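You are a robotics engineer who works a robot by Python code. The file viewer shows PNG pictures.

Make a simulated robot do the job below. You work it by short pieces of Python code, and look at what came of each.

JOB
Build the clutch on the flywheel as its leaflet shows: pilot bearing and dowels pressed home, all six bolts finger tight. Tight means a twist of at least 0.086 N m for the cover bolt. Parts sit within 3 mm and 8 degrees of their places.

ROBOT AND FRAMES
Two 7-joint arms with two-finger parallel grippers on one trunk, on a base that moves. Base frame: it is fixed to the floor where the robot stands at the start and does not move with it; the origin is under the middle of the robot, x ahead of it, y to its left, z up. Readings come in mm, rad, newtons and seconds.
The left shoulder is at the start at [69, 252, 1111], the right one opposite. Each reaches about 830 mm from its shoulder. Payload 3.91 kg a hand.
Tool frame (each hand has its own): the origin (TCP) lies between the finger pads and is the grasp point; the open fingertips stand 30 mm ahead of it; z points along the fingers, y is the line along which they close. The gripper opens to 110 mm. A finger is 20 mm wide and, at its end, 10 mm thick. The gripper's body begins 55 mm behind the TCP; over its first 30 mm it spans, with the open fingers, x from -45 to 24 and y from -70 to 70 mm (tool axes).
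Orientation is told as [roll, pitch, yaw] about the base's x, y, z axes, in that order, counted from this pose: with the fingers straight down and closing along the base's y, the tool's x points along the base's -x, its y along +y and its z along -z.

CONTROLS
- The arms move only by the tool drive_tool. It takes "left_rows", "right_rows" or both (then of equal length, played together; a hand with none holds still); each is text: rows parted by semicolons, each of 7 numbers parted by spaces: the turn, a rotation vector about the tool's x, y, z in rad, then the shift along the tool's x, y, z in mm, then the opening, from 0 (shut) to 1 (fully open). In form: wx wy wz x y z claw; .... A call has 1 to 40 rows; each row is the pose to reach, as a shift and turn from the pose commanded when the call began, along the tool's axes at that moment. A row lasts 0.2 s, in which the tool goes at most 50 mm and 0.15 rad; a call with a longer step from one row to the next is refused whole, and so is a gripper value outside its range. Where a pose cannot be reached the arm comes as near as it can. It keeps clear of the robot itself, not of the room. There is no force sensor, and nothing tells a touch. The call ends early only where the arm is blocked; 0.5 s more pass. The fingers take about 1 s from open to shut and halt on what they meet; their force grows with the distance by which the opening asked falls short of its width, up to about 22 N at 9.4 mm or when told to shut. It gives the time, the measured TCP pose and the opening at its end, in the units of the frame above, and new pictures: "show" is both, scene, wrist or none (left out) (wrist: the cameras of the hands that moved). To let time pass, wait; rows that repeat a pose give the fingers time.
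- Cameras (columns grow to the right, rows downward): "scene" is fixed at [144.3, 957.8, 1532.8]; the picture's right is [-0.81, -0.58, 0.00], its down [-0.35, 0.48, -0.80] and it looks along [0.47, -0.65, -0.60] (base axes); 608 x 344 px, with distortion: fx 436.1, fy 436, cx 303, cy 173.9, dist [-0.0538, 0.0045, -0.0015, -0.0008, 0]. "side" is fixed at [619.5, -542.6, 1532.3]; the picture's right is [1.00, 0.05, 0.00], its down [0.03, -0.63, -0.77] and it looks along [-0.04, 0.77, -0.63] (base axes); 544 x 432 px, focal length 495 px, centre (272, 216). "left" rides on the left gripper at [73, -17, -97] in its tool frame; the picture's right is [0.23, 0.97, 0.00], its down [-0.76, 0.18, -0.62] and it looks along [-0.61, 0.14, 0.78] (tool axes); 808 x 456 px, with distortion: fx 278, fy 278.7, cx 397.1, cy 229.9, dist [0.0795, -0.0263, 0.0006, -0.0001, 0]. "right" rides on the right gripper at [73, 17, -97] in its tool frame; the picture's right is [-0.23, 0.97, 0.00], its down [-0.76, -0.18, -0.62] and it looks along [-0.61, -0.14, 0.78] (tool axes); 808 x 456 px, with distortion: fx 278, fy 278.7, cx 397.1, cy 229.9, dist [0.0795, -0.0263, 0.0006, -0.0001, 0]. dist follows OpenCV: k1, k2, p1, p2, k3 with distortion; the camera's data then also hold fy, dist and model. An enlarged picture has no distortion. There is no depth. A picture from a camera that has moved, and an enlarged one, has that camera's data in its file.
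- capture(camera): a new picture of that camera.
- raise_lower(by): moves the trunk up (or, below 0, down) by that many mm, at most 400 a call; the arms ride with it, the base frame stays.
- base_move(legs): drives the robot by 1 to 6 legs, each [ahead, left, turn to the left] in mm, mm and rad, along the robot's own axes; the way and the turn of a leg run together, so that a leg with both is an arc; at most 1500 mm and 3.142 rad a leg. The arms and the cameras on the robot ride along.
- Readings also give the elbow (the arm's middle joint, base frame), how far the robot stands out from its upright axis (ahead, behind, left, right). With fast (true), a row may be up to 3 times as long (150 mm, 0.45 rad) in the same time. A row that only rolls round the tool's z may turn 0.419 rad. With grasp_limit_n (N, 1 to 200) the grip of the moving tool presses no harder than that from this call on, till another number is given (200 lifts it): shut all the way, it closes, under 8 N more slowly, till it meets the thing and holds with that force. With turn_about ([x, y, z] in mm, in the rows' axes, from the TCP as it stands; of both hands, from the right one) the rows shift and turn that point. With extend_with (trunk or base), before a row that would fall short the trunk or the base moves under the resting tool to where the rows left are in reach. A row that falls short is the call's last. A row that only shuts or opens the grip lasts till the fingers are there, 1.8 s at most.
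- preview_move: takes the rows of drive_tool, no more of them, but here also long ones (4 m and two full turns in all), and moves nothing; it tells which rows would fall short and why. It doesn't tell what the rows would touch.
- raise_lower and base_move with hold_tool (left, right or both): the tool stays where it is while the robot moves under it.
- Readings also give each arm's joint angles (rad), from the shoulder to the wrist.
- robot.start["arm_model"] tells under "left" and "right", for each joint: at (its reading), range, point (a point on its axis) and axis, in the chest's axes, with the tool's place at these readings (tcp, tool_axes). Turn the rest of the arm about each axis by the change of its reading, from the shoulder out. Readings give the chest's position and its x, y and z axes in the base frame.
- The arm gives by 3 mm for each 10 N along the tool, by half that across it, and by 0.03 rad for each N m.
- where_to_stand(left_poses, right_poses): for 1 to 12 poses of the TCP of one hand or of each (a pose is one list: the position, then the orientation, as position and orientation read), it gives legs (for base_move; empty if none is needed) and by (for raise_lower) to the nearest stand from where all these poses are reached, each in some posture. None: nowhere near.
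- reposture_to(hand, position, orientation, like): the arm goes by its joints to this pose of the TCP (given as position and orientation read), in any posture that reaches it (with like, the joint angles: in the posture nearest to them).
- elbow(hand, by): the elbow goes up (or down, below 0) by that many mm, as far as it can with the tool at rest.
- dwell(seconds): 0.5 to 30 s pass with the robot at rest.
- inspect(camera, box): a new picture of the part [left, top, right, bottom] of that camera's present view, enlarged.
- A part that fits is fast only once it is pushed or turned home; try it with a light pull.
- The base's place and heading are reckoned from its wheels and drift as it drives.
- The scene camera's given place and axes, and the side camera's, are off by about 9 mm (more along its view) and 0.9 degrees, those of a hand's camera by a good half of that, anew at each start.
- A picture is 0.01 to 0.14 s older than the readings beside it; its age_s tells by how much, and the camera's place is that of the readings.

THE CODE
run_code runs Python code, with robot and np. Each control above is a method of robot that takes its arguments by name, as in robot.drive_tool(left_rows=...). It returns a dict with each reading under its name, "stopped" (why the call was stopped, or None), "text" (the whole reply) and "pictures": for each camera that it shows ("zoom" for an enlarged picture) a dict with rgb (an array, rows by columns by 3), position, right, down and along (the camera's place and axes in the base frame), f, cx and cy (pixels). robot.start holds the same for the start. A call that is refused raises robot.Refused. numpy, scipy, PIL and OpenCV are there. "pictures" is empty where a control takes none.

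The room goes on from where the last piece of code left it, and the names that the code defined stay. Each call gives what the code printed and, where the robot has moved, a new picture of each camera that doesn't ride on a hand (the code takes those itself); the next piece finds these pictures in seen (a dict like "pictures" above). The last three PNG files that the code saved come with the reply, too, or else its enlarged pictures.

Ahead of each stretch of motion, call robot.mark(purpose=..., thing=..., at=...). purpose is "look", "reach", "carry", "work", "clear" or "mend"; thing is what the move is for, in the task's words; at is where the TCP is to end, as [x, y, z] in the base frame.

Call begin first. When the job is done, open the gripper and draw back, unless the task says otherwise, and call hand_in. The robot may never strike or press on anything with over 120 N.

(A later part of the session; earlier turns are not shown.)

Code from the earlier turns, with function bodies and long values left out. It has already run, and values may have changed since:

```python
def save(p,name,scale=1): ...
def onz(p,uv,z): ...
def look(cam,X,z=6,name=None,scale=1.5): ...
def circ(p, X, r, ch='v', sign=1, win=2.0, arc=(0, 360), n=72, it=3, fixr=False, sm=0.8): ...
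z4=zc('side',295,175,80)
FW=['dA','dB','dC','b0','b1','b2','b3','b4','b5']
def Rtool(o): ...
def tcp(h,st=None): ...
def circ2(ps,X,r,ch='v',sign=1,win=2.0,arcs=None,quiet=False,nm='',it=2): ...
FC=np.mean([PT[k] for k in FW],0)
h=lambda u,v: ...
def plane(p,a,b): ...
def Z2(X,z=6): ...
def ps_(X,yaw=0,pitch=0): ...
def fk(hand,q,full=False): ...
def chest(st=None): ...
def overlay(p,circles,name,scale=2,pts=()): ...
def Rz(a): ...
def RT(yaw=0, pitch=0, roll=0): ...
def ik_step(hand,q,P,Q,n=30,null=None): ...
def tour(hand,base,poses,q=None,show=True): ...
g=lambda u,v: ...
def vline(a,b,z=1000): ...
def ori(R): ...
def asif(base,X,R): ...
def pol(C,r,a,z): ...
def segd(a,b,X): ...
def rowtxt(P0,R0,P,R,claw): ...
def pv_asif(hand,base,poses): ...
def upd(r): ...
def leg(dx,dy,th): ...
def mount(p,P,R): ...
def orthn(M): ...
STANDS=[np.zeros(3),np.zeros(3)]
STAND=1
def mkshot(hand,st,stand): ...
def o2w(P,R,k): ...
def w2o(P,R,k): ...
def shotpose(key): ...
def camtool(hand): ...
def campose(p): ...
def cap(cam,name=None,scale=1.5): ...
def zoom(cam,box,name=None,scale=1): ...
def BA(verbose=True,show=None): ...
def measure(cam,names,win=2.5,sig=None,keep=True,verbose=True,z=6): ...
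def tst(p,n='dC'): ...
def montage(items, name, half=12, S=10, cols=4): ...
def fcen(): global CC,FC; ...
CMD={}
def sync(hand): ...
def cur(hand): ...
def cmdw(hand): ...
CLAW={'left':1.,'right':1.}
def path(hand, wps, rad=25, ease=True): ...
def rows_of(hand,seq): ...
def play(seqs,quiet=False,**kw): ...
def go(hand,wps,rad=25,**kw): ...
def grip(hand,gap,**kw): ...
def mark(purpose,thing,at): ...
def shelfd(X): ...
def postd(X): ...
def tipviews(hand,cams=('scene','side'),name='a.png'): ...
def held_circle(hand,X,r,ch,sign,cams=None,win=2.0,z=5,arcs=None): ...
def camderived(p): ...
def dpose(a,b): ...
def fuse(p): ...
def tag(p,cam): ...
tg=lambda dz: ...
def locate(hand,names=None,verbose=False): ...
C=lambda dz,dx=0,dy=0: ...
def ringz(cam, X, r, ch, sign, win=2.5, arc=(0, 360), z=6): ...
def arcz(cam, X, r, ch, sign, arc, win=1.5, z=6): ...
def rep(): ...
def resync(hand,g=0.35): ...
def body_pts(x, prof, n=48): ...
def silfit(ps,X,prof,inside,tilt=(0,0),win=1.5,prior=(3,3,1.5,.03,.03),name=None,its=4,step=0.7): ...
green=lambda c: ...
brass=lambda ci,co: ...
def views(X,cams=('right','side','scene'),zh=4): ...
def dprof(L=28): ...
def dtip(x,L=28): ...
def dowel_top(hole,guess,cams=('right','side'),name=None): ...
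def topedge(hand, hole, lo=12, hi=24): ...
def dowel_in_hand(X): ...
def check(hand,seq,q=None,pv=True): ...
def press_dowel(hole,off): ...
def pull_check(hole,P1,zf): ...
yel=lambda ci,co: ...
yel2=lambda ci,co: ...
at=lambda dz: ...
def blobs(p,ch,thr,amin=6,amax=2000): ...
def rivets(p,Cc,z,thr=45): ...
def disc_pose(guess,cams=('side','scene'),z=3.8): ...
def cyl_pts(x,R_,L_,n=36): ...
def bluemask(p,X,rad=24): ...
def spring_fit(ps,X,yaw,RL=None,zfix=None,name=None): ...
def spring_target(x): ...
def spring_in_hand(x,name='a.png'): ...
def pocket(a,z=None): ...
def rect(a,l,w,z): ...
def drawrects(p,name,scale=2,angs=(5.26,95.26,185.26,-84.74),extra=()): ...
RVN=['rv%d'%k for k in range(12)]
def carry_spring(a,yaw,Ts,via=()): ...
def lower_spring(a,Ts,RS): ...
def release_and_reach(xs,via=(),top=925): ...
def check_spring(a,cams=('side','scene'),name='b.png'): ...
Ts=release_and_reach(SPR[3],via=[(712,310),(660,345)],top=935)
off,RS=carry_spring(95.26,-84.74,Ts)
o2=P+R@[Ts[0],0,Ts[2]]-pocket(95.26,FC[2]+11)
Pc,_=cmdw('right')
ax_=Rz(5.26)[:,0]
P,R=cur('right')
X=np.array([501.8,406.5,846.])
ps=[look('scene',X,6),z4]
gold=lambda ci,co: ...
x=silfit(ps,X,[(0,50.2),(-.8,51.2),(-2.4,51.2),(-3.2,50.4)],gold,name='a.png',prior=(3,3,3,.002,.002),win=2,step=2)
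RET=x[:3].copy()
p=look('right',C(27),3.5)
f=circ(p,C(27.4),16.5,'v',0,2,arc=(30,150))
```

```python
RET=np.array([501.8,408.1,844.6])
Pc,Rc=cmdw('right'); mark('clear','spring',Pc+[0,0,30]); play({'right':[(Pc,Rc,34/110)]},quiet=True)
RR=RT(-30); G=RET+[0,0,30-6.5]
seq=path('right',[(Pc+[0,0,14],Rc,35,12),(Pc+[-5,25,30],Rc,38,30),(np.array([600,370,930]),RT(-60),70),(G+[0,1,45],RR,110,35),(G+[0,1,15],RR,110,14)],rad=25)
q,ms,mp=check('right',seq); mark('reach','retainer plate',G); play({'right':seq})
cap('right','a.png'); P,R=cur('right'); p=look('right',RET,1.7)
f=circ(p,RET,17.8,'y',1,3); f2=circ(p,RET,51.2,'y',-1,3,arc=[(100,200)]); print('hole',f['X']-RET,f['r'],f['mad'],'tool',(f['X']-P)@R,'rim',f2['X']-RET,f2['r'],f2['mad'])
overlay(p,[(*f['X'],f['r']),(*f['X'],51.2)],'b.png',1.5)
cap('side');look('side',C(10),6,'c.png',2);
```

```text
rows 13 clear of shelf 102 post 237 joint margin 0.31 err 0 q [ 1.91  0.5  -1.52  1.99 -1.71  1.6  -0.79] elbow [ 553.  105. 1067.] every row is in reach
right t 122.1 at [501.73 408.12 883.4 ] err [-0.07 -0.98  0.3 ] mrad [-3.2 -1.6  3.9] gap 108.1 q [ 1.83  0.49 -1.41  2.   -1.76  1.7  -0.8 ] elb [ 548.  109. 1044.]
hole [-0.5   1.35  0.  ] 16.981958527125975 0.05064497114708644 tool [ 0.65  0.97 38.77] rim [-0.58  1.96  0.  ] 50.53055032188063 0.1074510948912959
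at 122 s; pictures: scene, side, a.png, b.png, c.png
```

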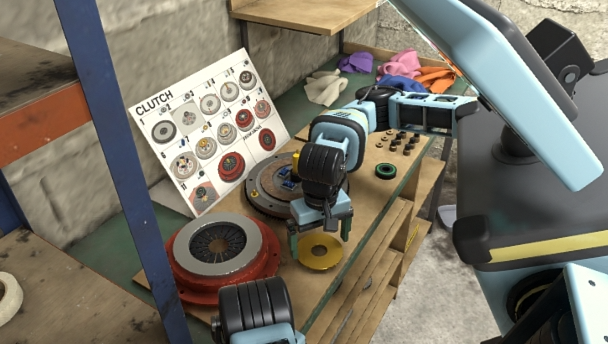

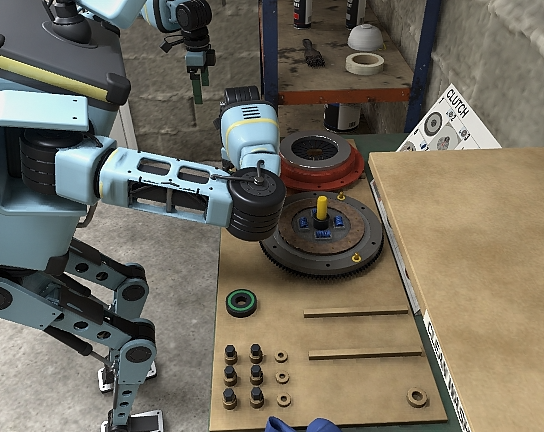

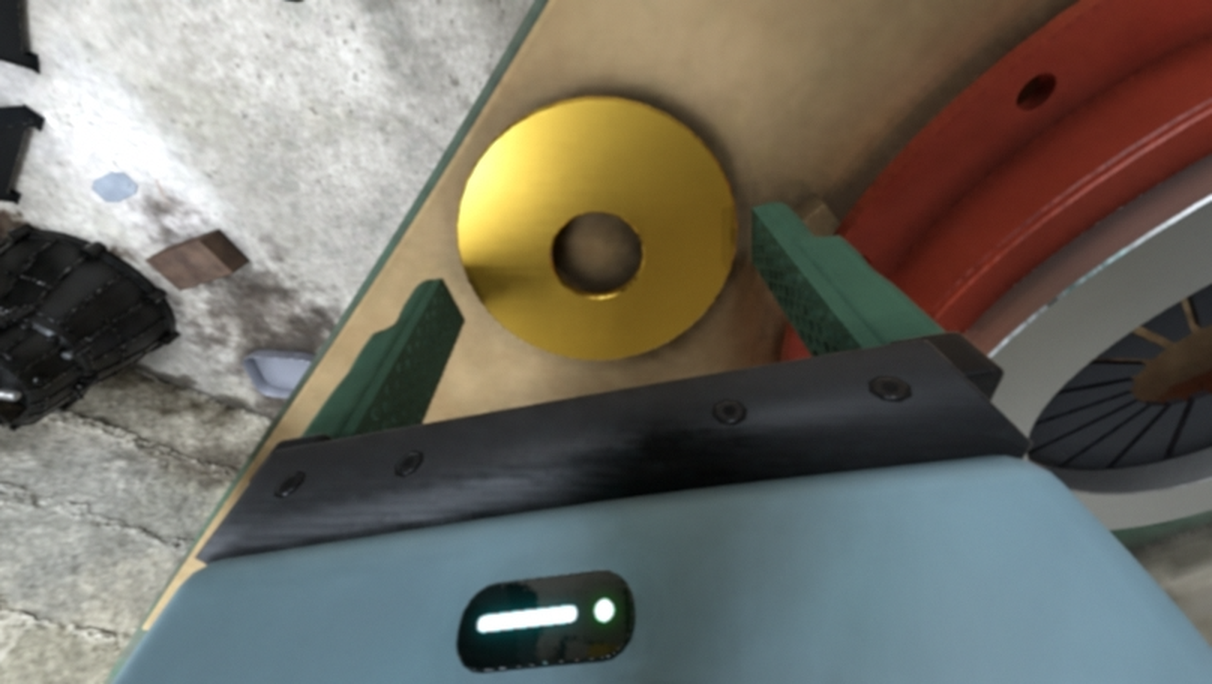

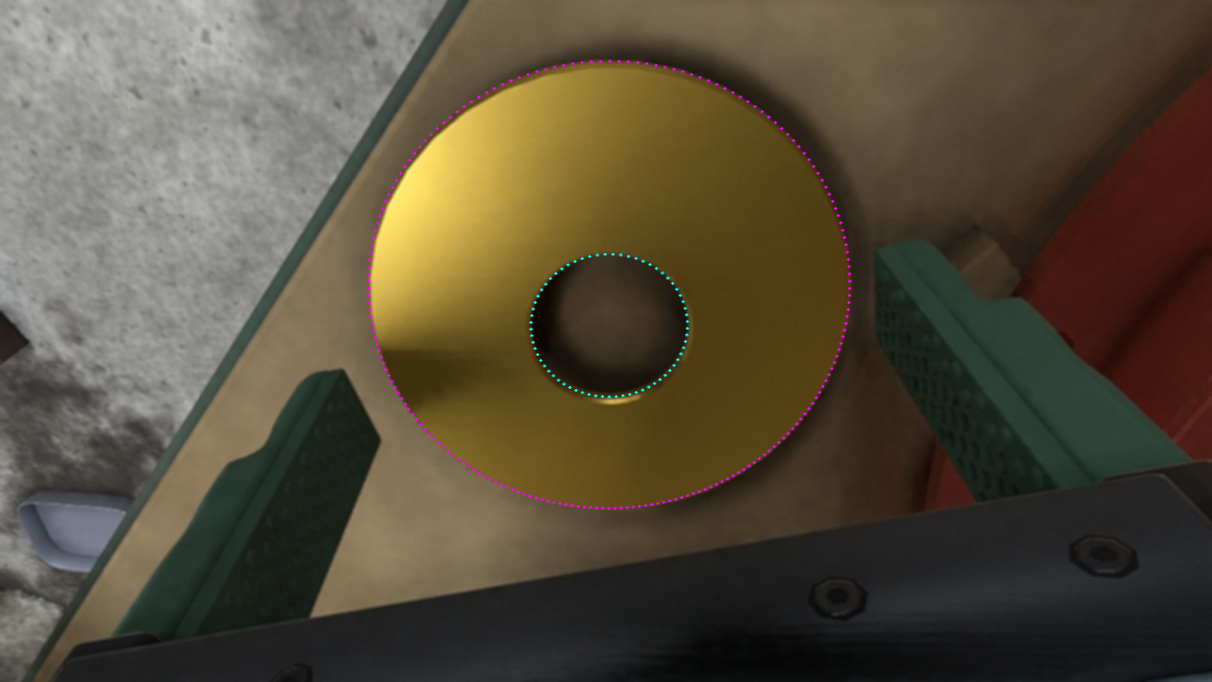

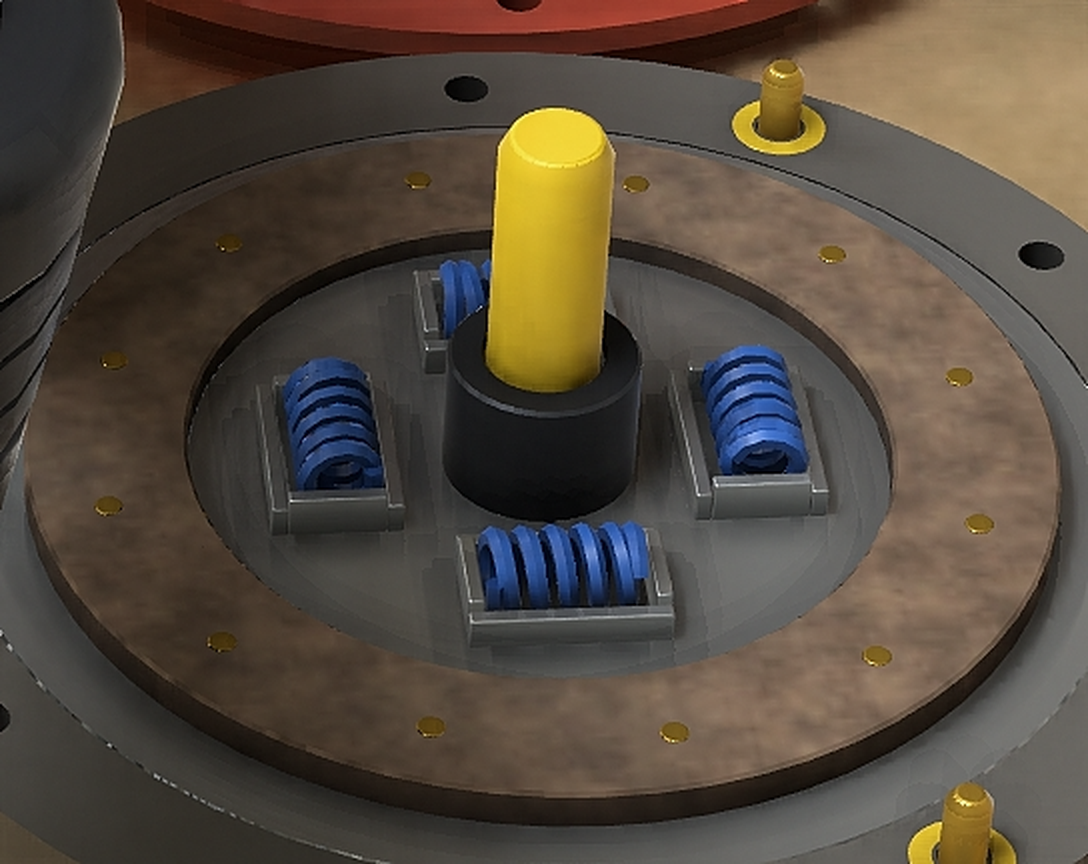

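```python
bt=np.array([onz(z4,h(347,444),844),onz(z4,h(347,459),844)]); print(bt,(bt-P)@R)
Tr=(f['X']-P)@R; Tr[0]+=-0.5
print('batten in tool',((bt-f['X'])@R)[:,:2])
```

```text
[[542.08 473.47 844.  ]
 [542.66 463.75 844.  ]] [[-2.88 76.79 39.18]
 [-8.22 68.66 39.23]]
batten in tool [[-3.53 75.82]
 [-8.87 67.68]]
at 122 s; pictures: none, as the robot has not moved
```

```python
Pc,_=cmdw('right'); d_=R@[Tr[0],Tr[1],0]; RR=RT(-12)
P1=Pc+[d_[0],d_[1],0]
go('right',[(P1-[0,0,5],RR,110,5),(P1-[0,0,15],RR,110,5)])
grip('right',0)
cap('right'); P,R=cur('right'); p=look('right',RET,1.7); f=circ(p,RET,17.3,'y',1,3); Tr=(f['X']-P)@R; print('tool',Tr,f['r'],f['mad']); save(p,'a.png',1.5)
```

```text
right t 123.5 at [501.62 409.92 868.  ] err [-0.53 -0.1  -0.1 ] mrad [-2.4 -1.5 -5.2] gap 108.1 q [ 1.82  0.49 -1.44  1.98 -1.78  1.67 -1.11] elb [ 546.  108. 1035.]
right t 124.5 at [501.72 409.82 867.9 ] err [-0.43 -0.2  -0.2 ] mrad [-4.  -4.3  4.8] gap 97.7 q [ 1.82  0.49 -1.45  1.98 -1.78  1.67 -1.12] elb [ 546.  108. 1035.]
tool [ 0.64  0.22 22.67] 16.987269385234878 0.07388700394976055
at 125 s; pictures: scene, side, a.png
```

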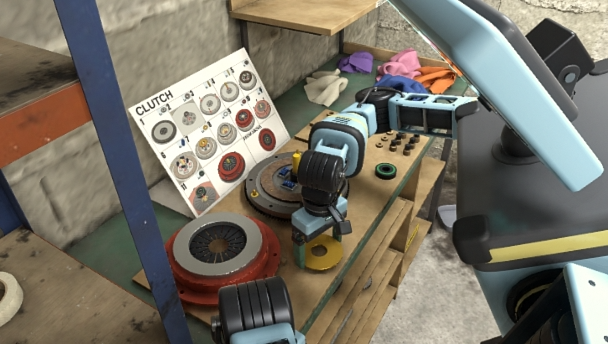

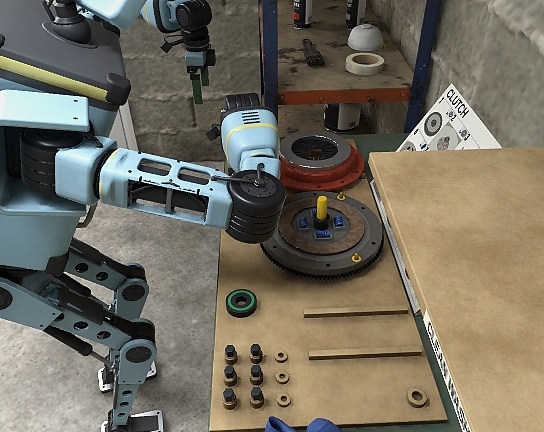

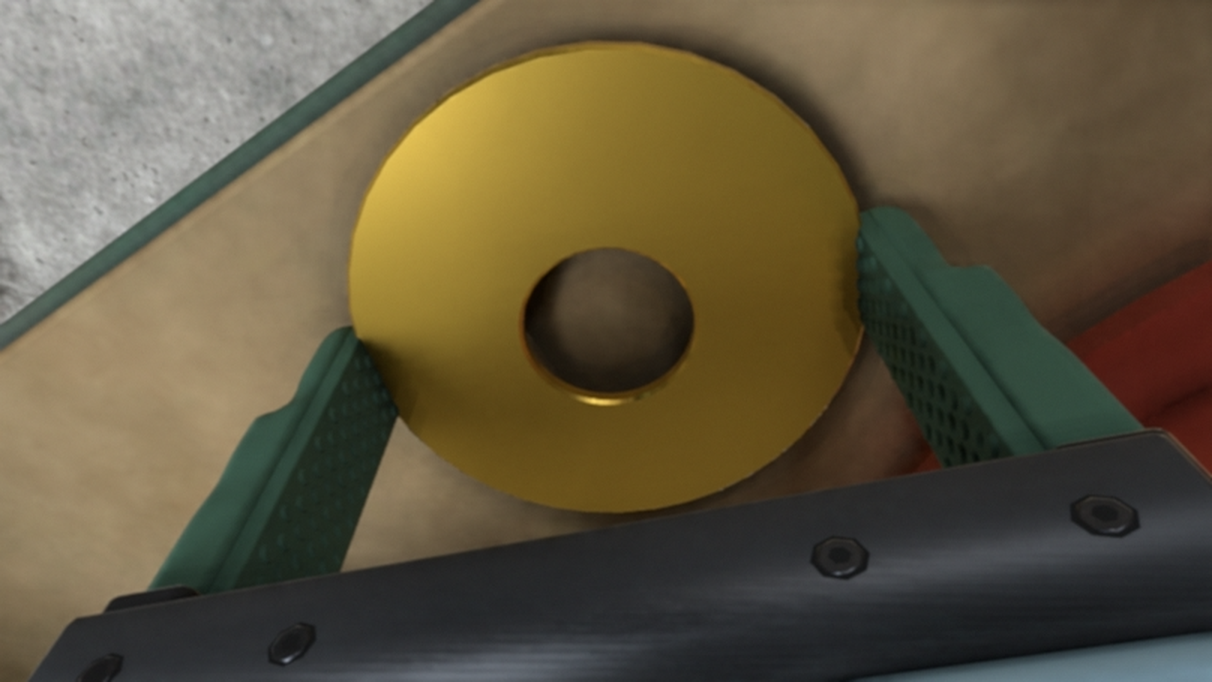

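```python
import inspect as _i
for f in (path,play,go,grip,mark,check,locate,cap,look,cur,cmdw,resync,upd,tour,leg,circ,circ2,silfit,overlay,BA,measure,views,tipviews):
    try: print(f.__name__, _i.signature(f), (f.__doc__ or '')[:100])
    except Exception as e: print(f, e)
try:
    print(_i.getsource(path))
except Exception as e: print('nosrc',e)
print(CMD, CLAW, STANDS, STAND)
print(cmdw('right'), cur('right'))
print(FC, Tr)
```

```text
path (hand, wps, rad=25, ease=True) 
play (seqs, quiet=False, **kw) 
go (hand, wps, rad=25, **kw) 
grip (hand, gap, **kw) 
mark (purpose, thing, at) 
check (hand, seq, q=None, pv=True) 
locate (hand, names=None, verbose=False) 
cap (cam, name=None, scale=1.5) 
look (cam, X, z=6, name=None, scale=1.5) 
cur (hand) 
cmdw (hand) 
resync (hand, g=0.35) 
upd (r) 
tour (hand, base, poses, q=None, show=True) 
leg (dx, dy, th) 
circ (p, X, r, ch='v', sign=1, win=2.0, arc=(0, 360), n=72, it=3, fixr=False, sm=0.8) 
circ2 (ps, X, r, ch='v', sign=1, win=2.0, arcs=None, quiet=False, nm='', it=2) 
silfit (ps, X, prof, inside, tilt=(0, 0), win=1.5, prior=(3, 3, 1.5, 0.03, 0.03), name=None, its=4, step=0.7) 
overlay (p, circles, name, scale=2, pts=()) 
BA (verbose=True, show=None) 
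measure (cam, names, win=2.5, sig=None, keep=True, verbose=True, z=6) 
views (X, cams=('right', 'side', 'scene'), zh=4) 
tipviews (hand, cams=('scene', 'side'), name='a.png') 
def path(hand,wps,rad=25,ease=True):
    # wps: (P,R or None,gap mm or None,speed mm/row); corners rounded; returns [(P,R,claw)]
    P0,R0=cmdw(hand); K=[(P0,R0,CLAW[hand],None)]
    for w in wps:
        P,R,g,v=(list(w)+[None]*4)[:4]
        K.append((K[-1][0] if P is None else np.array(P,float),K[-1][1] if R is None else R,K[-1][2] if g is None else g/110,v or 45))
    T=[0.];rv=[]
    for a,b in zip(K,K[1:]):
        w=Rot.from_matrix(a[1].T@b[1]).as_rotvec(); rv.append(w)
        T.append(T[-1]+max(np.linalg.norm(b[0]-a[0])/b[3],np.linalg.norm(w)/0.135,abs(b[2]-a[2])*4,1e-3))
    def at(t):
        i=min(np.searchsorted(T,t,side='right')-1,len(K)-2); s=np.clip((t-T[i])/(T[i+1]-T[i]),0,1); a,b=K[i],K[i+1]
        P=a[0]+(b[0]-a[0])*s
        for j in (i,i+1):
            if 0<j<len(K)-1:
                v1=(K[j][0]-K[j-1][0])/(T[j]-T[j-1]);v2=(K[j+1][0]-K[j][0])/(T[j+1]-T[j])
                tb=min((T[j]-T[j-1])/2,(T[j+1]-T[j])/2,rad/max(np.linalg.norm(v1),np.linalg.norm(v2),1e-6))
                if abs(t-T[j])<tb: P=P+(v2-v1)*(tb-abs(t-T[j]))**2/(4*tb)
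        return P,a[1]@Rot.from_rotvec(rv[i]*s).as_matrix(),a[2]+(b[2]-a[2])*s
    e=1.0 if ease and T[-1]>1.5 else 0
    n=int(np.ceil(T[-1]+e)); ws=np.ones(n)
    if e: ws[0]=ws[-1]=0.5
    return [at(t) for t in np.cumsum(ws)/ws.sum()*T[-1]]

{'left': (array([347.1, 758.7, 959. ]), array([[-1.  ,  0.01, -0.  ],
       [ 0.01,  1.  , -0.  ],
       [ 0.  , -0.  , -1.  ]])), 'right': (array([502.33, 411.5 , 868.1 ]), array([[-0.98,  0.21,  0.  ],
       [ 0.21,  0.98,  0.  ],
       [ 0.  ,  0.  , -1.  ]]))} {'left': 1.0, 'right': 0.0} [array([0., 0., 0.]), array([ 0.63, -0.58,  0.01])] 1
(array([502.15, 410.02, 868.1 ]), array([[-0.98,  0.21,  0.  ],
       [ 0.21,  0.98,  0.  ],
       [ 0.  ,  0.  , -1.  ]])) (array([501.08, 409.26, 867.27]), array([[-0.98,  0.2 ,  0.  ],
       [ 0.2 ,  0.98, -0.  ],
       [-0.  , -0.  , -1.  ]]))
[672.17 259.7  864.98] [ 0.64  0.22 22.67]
at 125 s; pictures: none, as the robot has not moved
```

```python
cap('scene','a.png',2); cap('side','b.png',2); cap('right','c.png',1.5)
```

```text
at 125 s; pictures: a.png, b.png, c.png
```

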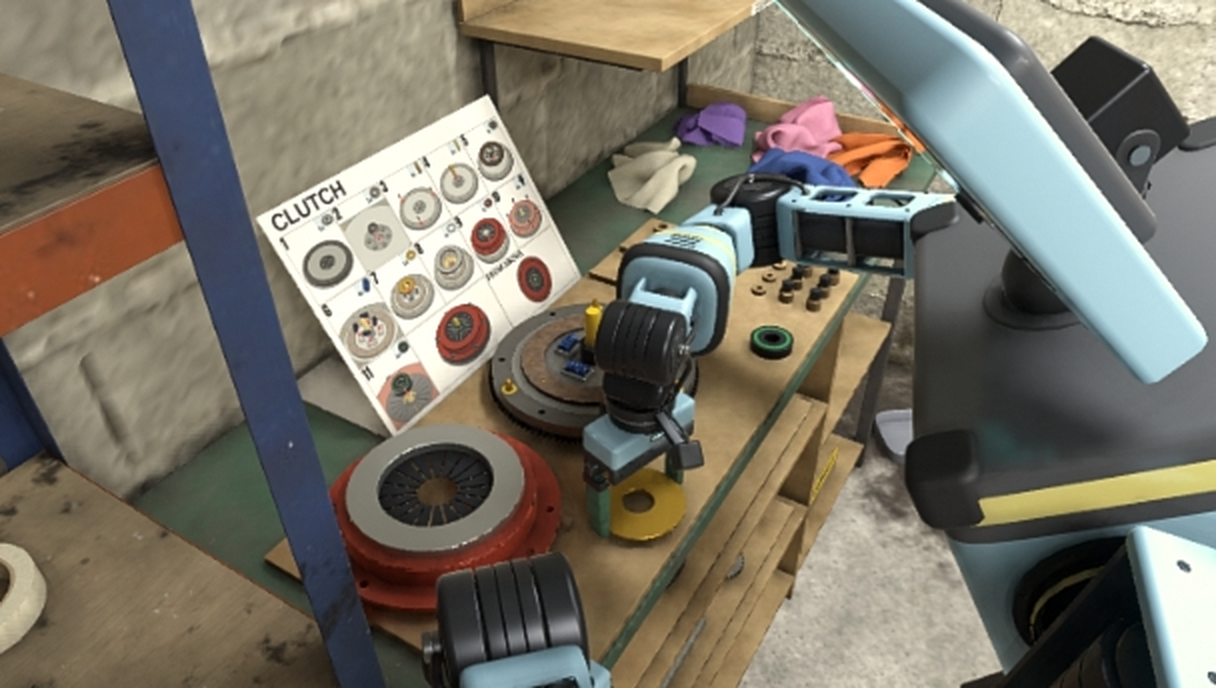

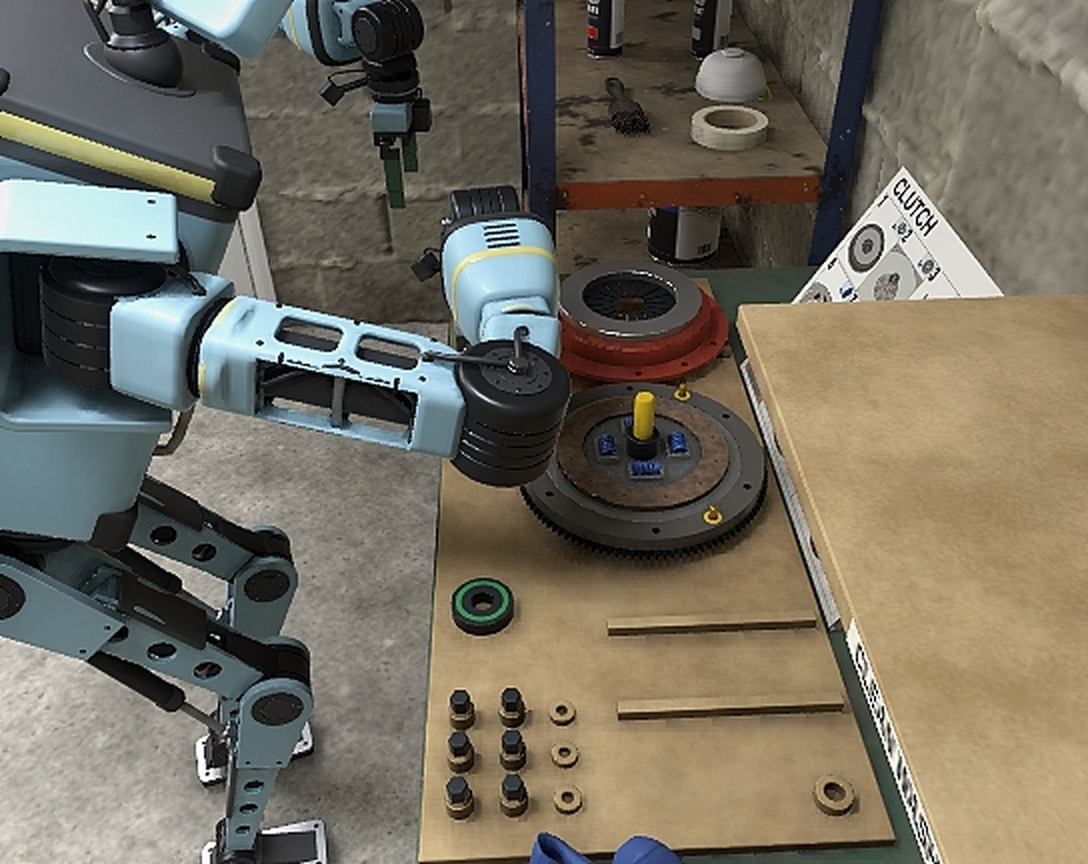

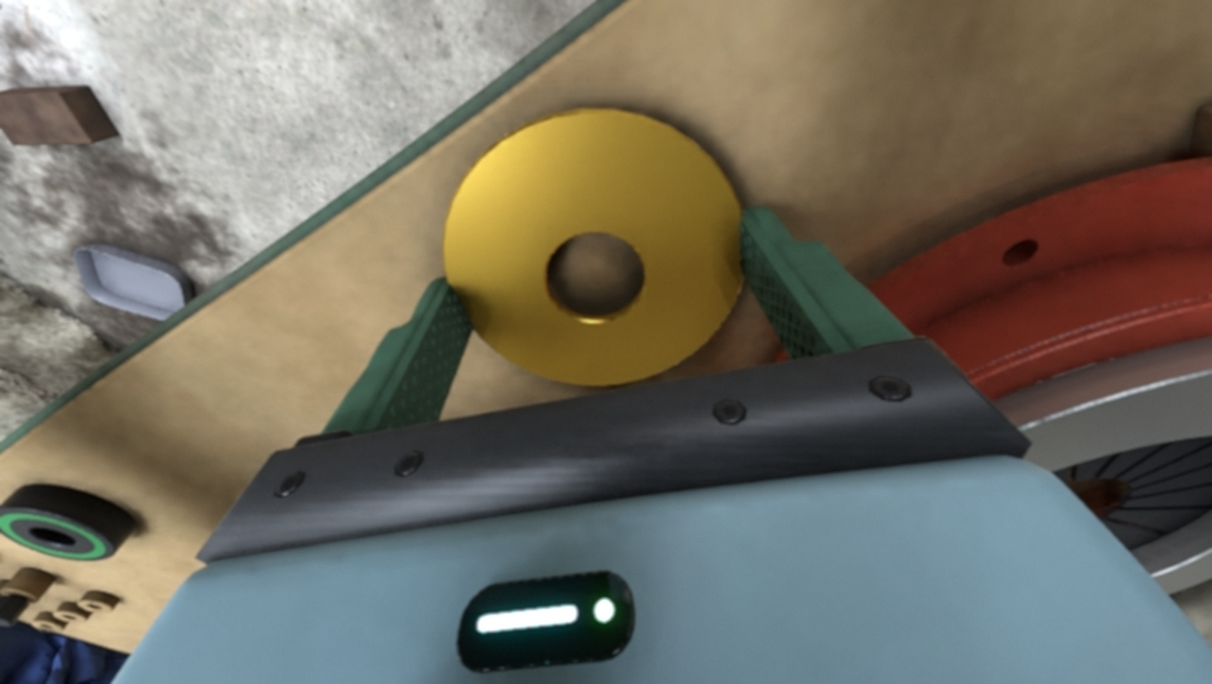

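```python
Tr2=np.array([0.15,0,22.67])
P0,_=cmdw('right')
off=-(RR@Tr2)   # TCP = top centre + off
tg=lambda dz: C(dz,-0.2,0.3)+off
d=(C(0)-P0)[:2]; d/=np.linalg.norm(d)
W1=P0+[0,0,25]
W2=np.r_[FC[:2]-d*95,979]
W3=tg(0); W3[2]=981
W4=tg(27.4+3+5)
seq=path('right',[(W1,RR,None,25),(W2,RR,None,45),(W3,RR,None,40),(W4,RR,None,22)],rad=14)
print(np.array([s[0] for s in seq]).round(0))
q,ms,mp=check('right',seq)
```

```text
[[502. 410. 880.]
 [514. 399. 904.]
 [541. 376. 927.]
 [568. 352. 950.]
 [595. 328. 973.]
 [623. 303. 980.]
 [651. 278. 980.]
 [672. 260. 975.]
 [672. 260. 954.]
 [672. 260. 934.]
 [672. 260. 923.]]
rows 11 clear of shelf 69 post 234 joint margin 0.30 err 0 q [ 2.07  0.87 -1.56  1.7  -1.57  1.58 -1.76] elbow [ 526.  -12. 1110.] every row is in reach
at 125 s; pictures: scene, side
```

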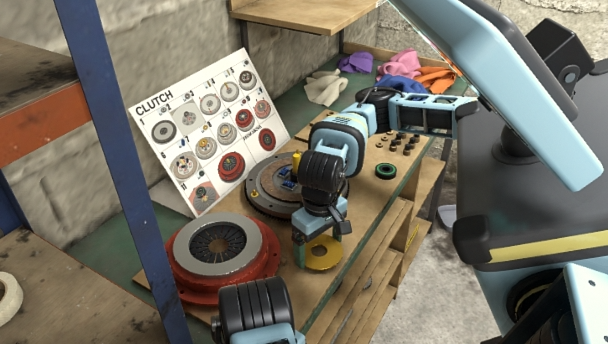

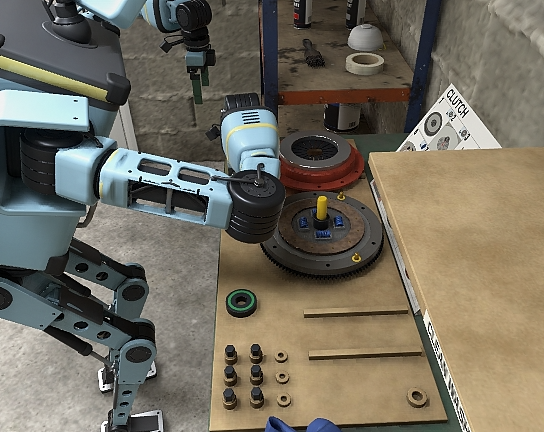

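```python
W3[2]=984; W2[2]=980
seq=path('right',[(W1,RR,None,22),(W2,RR,None,42),(W3,RR,None,34),(W4,RR,None,20)],rad=12)
print(np.array([s[0] for s in seq]).round(0))
mark('carry','retainer',tg(21.5))
play({'right':seq})
locate('right')
cap('right','a.png'); cap('scene'); cap('side')
look('scene',C(30),5,'b.png'); look('side',C(30),5,'c.png')
```

```text
[[502. 410. 879.]
 [511. 402. 901.]
 [536. 380. 923.]
 [562. 357. 946.]
 [588. 334. 968.]
 [613. 312. 981.]
 [638. 290. 982.]
 [663. 268. 983.]
 [672. 260. 972.]
 [672. 260. 952.]
 [672. 260. 933.]
 [672. 260. 923.]]
right t 127.5 at [671.82 260.82 922.6 ] err [-0.29  0.85 -0.45] mrad [-2.7  1.6  3.8] gap 97.7 q [ 1.88  0.85 -1.31  1.69 -1.68  1.71 -1.77] elb [ 523.   -7. 1074.]
located by ['dA', 'b1', 'b5'] d [-0.1   0.34 -0.36  0.02  0.46 -0.69] rms 0.02 true-cmd [-0.27  0.75 -0.91 -2.6   0.68  4.1 ]
at 128 s; pictures: scene, side, a.png, b.png, c.png
```

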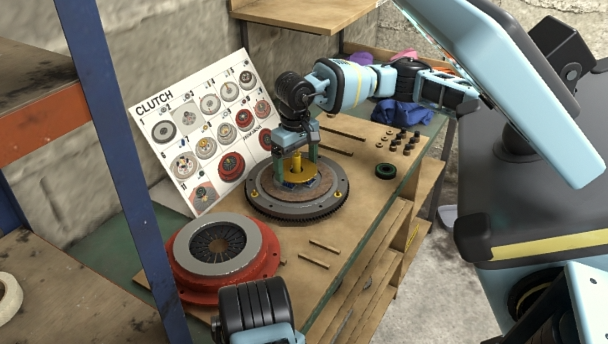

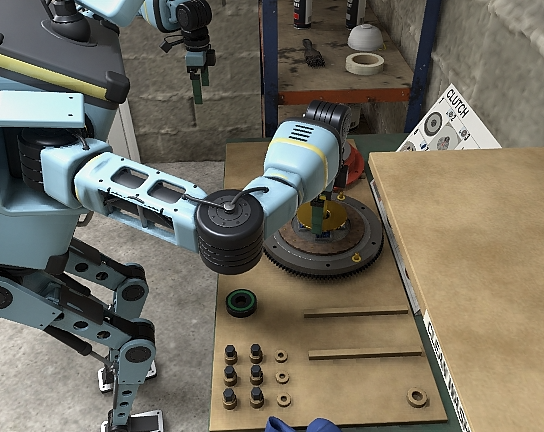

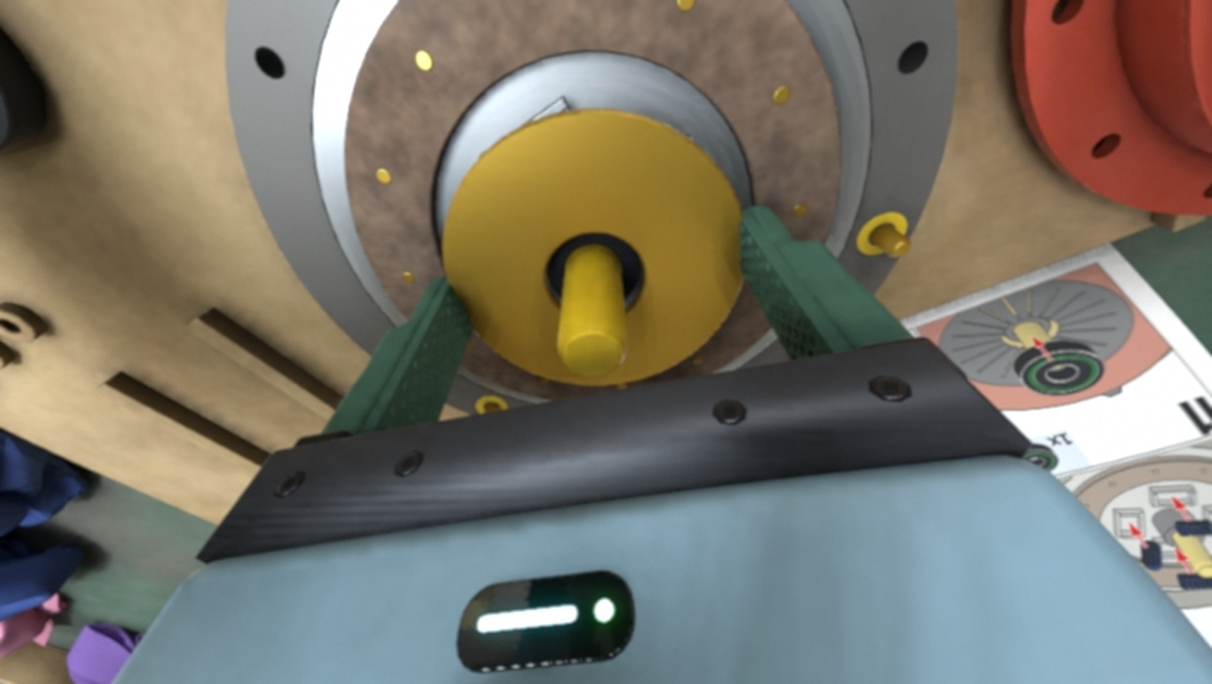

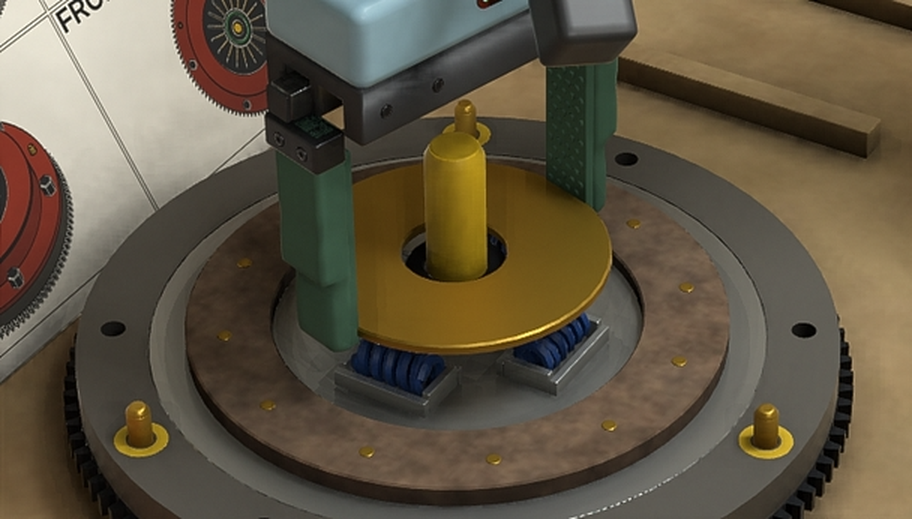

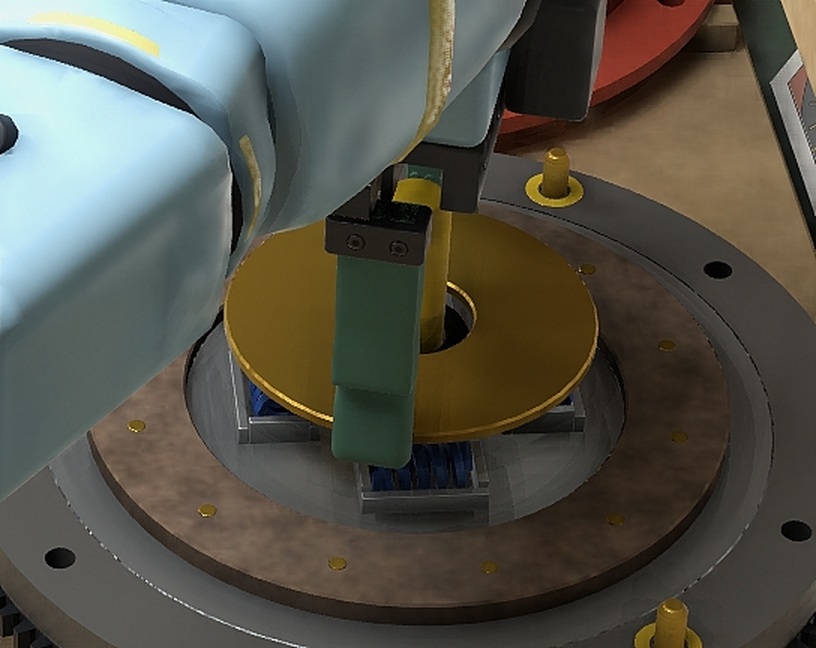

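```python
P,R=cur('right'); X=P+R@Tr2; print('pred',X-FC)
pr=look('right',X,2.2); ps_=look('scene',X,6); pd_=look('side',X,6)
for p,nm in((pr,'r'),(ps_,'sc'),(pd_,'sd')):
    for r_,sg in((51.3,0),(17.6,0)):
        f=circ(p,X,r_,'v',sg,1.5)
        if f: print(nm,r_,f['X']-FC,f['r'],f['mad'])
overlay(pr,[(X[0],X[1],X[2],51.3),(X[0],X[1],X[2],17.6),(*C(27.4),16.7),(*C(27.4),10)],'a.png',1.6)
overlay(ps_,[(X[0],X[1],X[2],51.3),(X[0],X[1],X[2],17.6),(*C(27.4),16.7),(*C(27.4),10)],'b.png',1.8);
```

```text
pred [-0.48  0.99 34.49]
r 51.3 [-0.61  1.29 34.49] 51.2354705140762 0.10984563899858912
r 17.6 [-0.53  1.16 34.49] 17.22542974163437 0.03569903868438118
sc 51.3 [-1.25  2.21 34.49] 51.607450563627324 0.08515502866369928
sc 17.6 [-1.09  2.39 34.49] 17.415235954690633 0.05249912662194944
sd 51.3 [ 0.21 -0.26 34.49] 51.040947226689894 0.07023043306057986
sd 17.6 [-0.46  0.75 34.49] 17.989380835446624 0.34140463333989857
at 128 s; pictures: a.png, b.png
```

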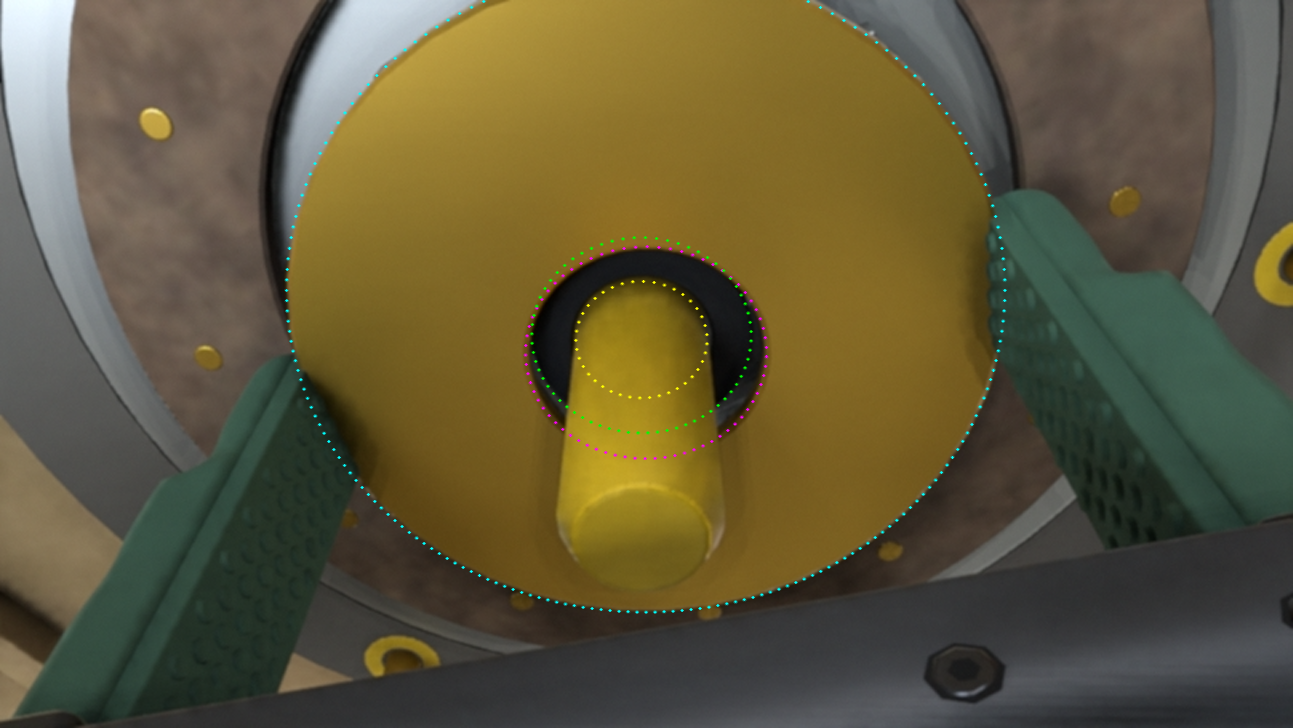

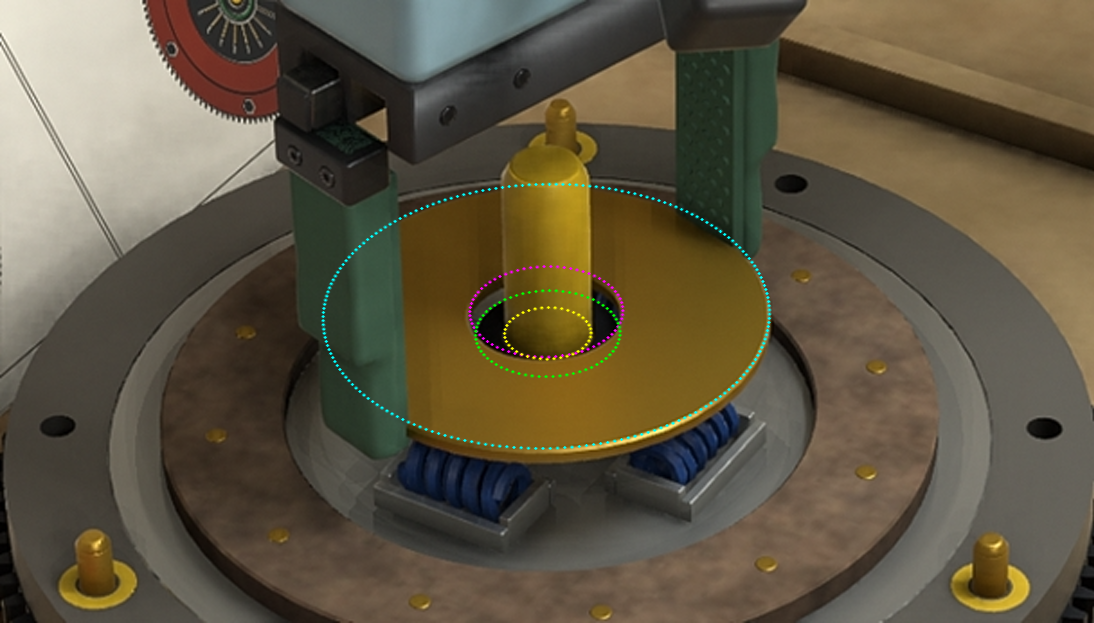

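```python
P,_=cmdw('right')
Q=P+[0.45,-0.15,0]
play({'right':[(Q+[0,0,-dz],RR,0) for dz in (2.5,6,9.5,12.3)]})
locate('right')
P,R=cur('right'); X=P+R@Tr2-[0,0,1]; print('pred',X-FC)
cap('scene');cap('side')
pr=look('right',X,2.0,'a.png'); ps_=look('scene',X,6,'b.png'); pd_=look('side',X,6,'c.png')
circ2([pr,ps_,pd_],X,51.3,'v',0,1.5,nm='ret'); print(FC)
```

```text
right t 128.6 at [673.53 258.63 910.5 ] err [ 0.96 -1.19 -0.25] mrad [-2.7  1.6  1.8] gap 97.7 q [ 1.86  0.85 -1.32  1.69 -1.7   1.68 -1.77] elb [ 522.   -5. 1071.]
located by ['dA', 'dB', 'b1', 'b5'] d [-0.22  0.43  0.57  0.15 -0.2  -0.52] rms 0.03 true-cmd [ 0.55 -0.4   0.13 -3.25 -0.01  3.03]
pred [ 0.8  -0.32 22.23]
ret [673.51 259.47 887.22] r [51.68 51.72 51.31] e [0.17 0.17 0.34] mad [0.13 0.09 0.11]
[672.17 259.7  864.98]
at 129 s; pictures: scene, side, a.png, b.png, c.png
```

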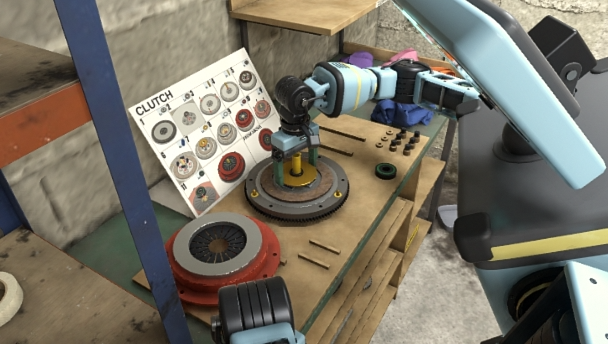

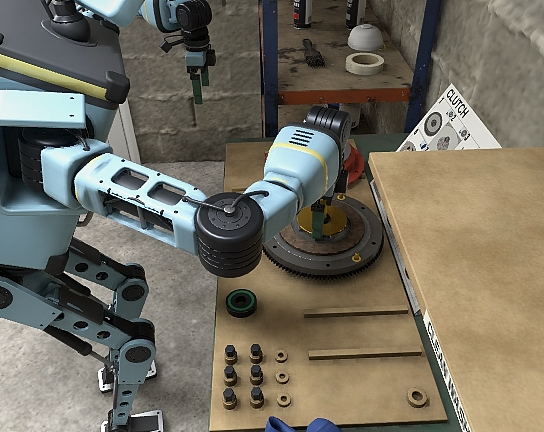

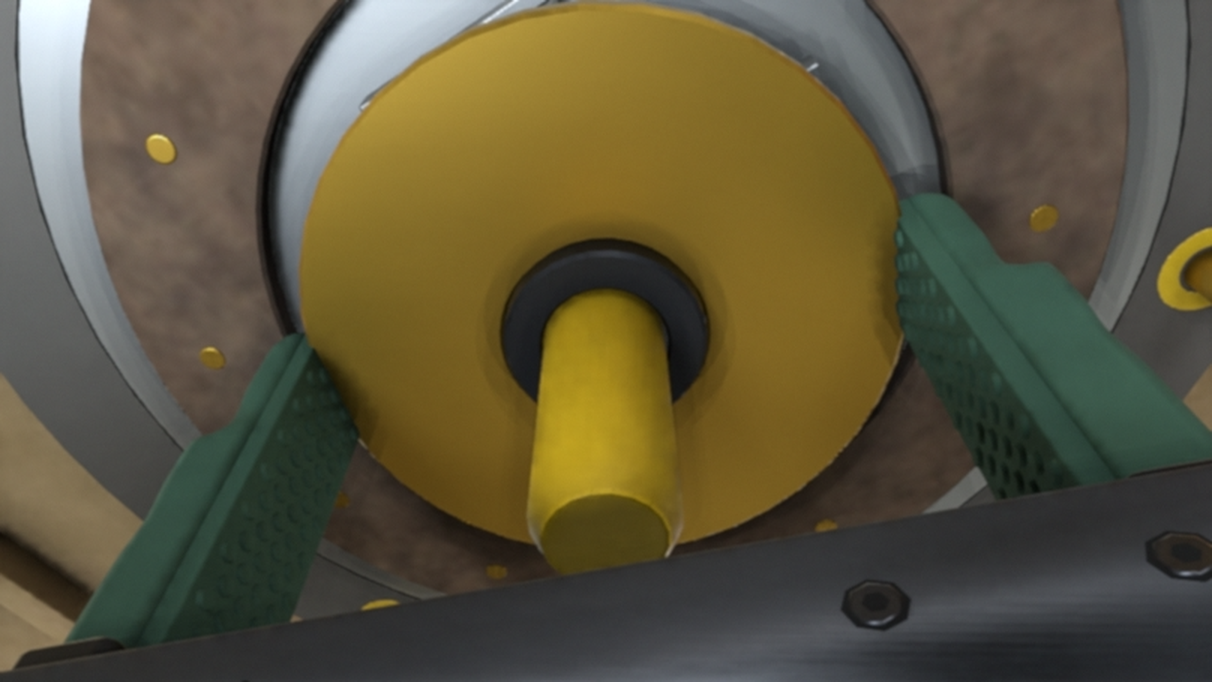

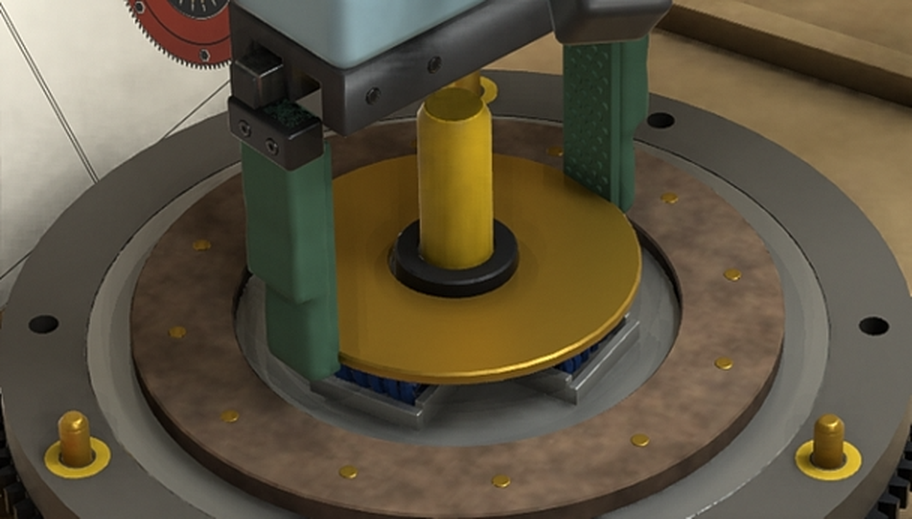

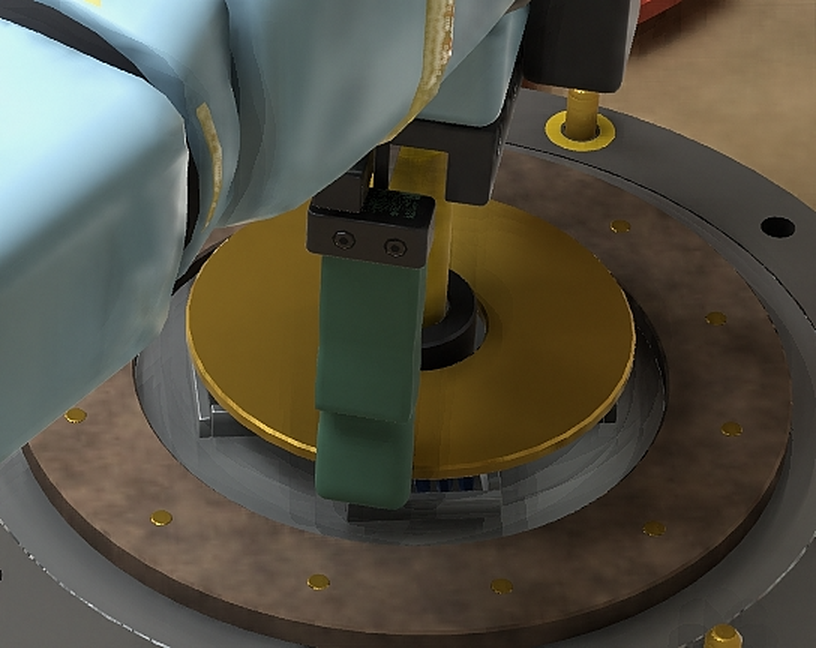

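```python
P,_=cmdw('right')
play({'right':[(P+[-0.6,0.2,-1.0],RR,0),(P+[-0.7,0.25,-2.3],RR,0)]})
locate('right')
P,R=cur('right'); X=P+R@Tr2-[0,0,1]; print('pred',X-FC)
cap('scene');cap('side')
pr=look('right',X,2.0); ps_=look('scene',X,6,'b.png'); pd_=look('side',X,6,'c.png')
print(circ2([pr,ps_,pd_],X,51.3,'v',0,1.5,nm='ret')[0]-FC)
```

```text
right t 129.1 at [671.83 259.52 910.8 ] err [-0.04 -0.55  2.35] mrad [-2.9  0.6  3.8] gap 97.7 q [ 1.86  0.85 -1.32  1.69 -1.7   1.68 -1.77] elb [ 521.   -6. 1068.]
located by ['dA', 'b1', 'b5'] d [ 0.25 -0.35  0.24 -0.37  0.6  -0.54] rms 0.02 true-cmd [ 0.64 -0.41  1.82 -3.21 -1.1   3.91]
pred [ 0.21 -0.08 21.62]
ret [673.01 259.74 886.44] r [51.81 51.9  51.24] e [0.08 0.18 0.25] mad [0.11 0.06 0.09]
[ 0.84  0.04 21.45]
at 129 s; pictures: scene, side, b.png, c.png
```

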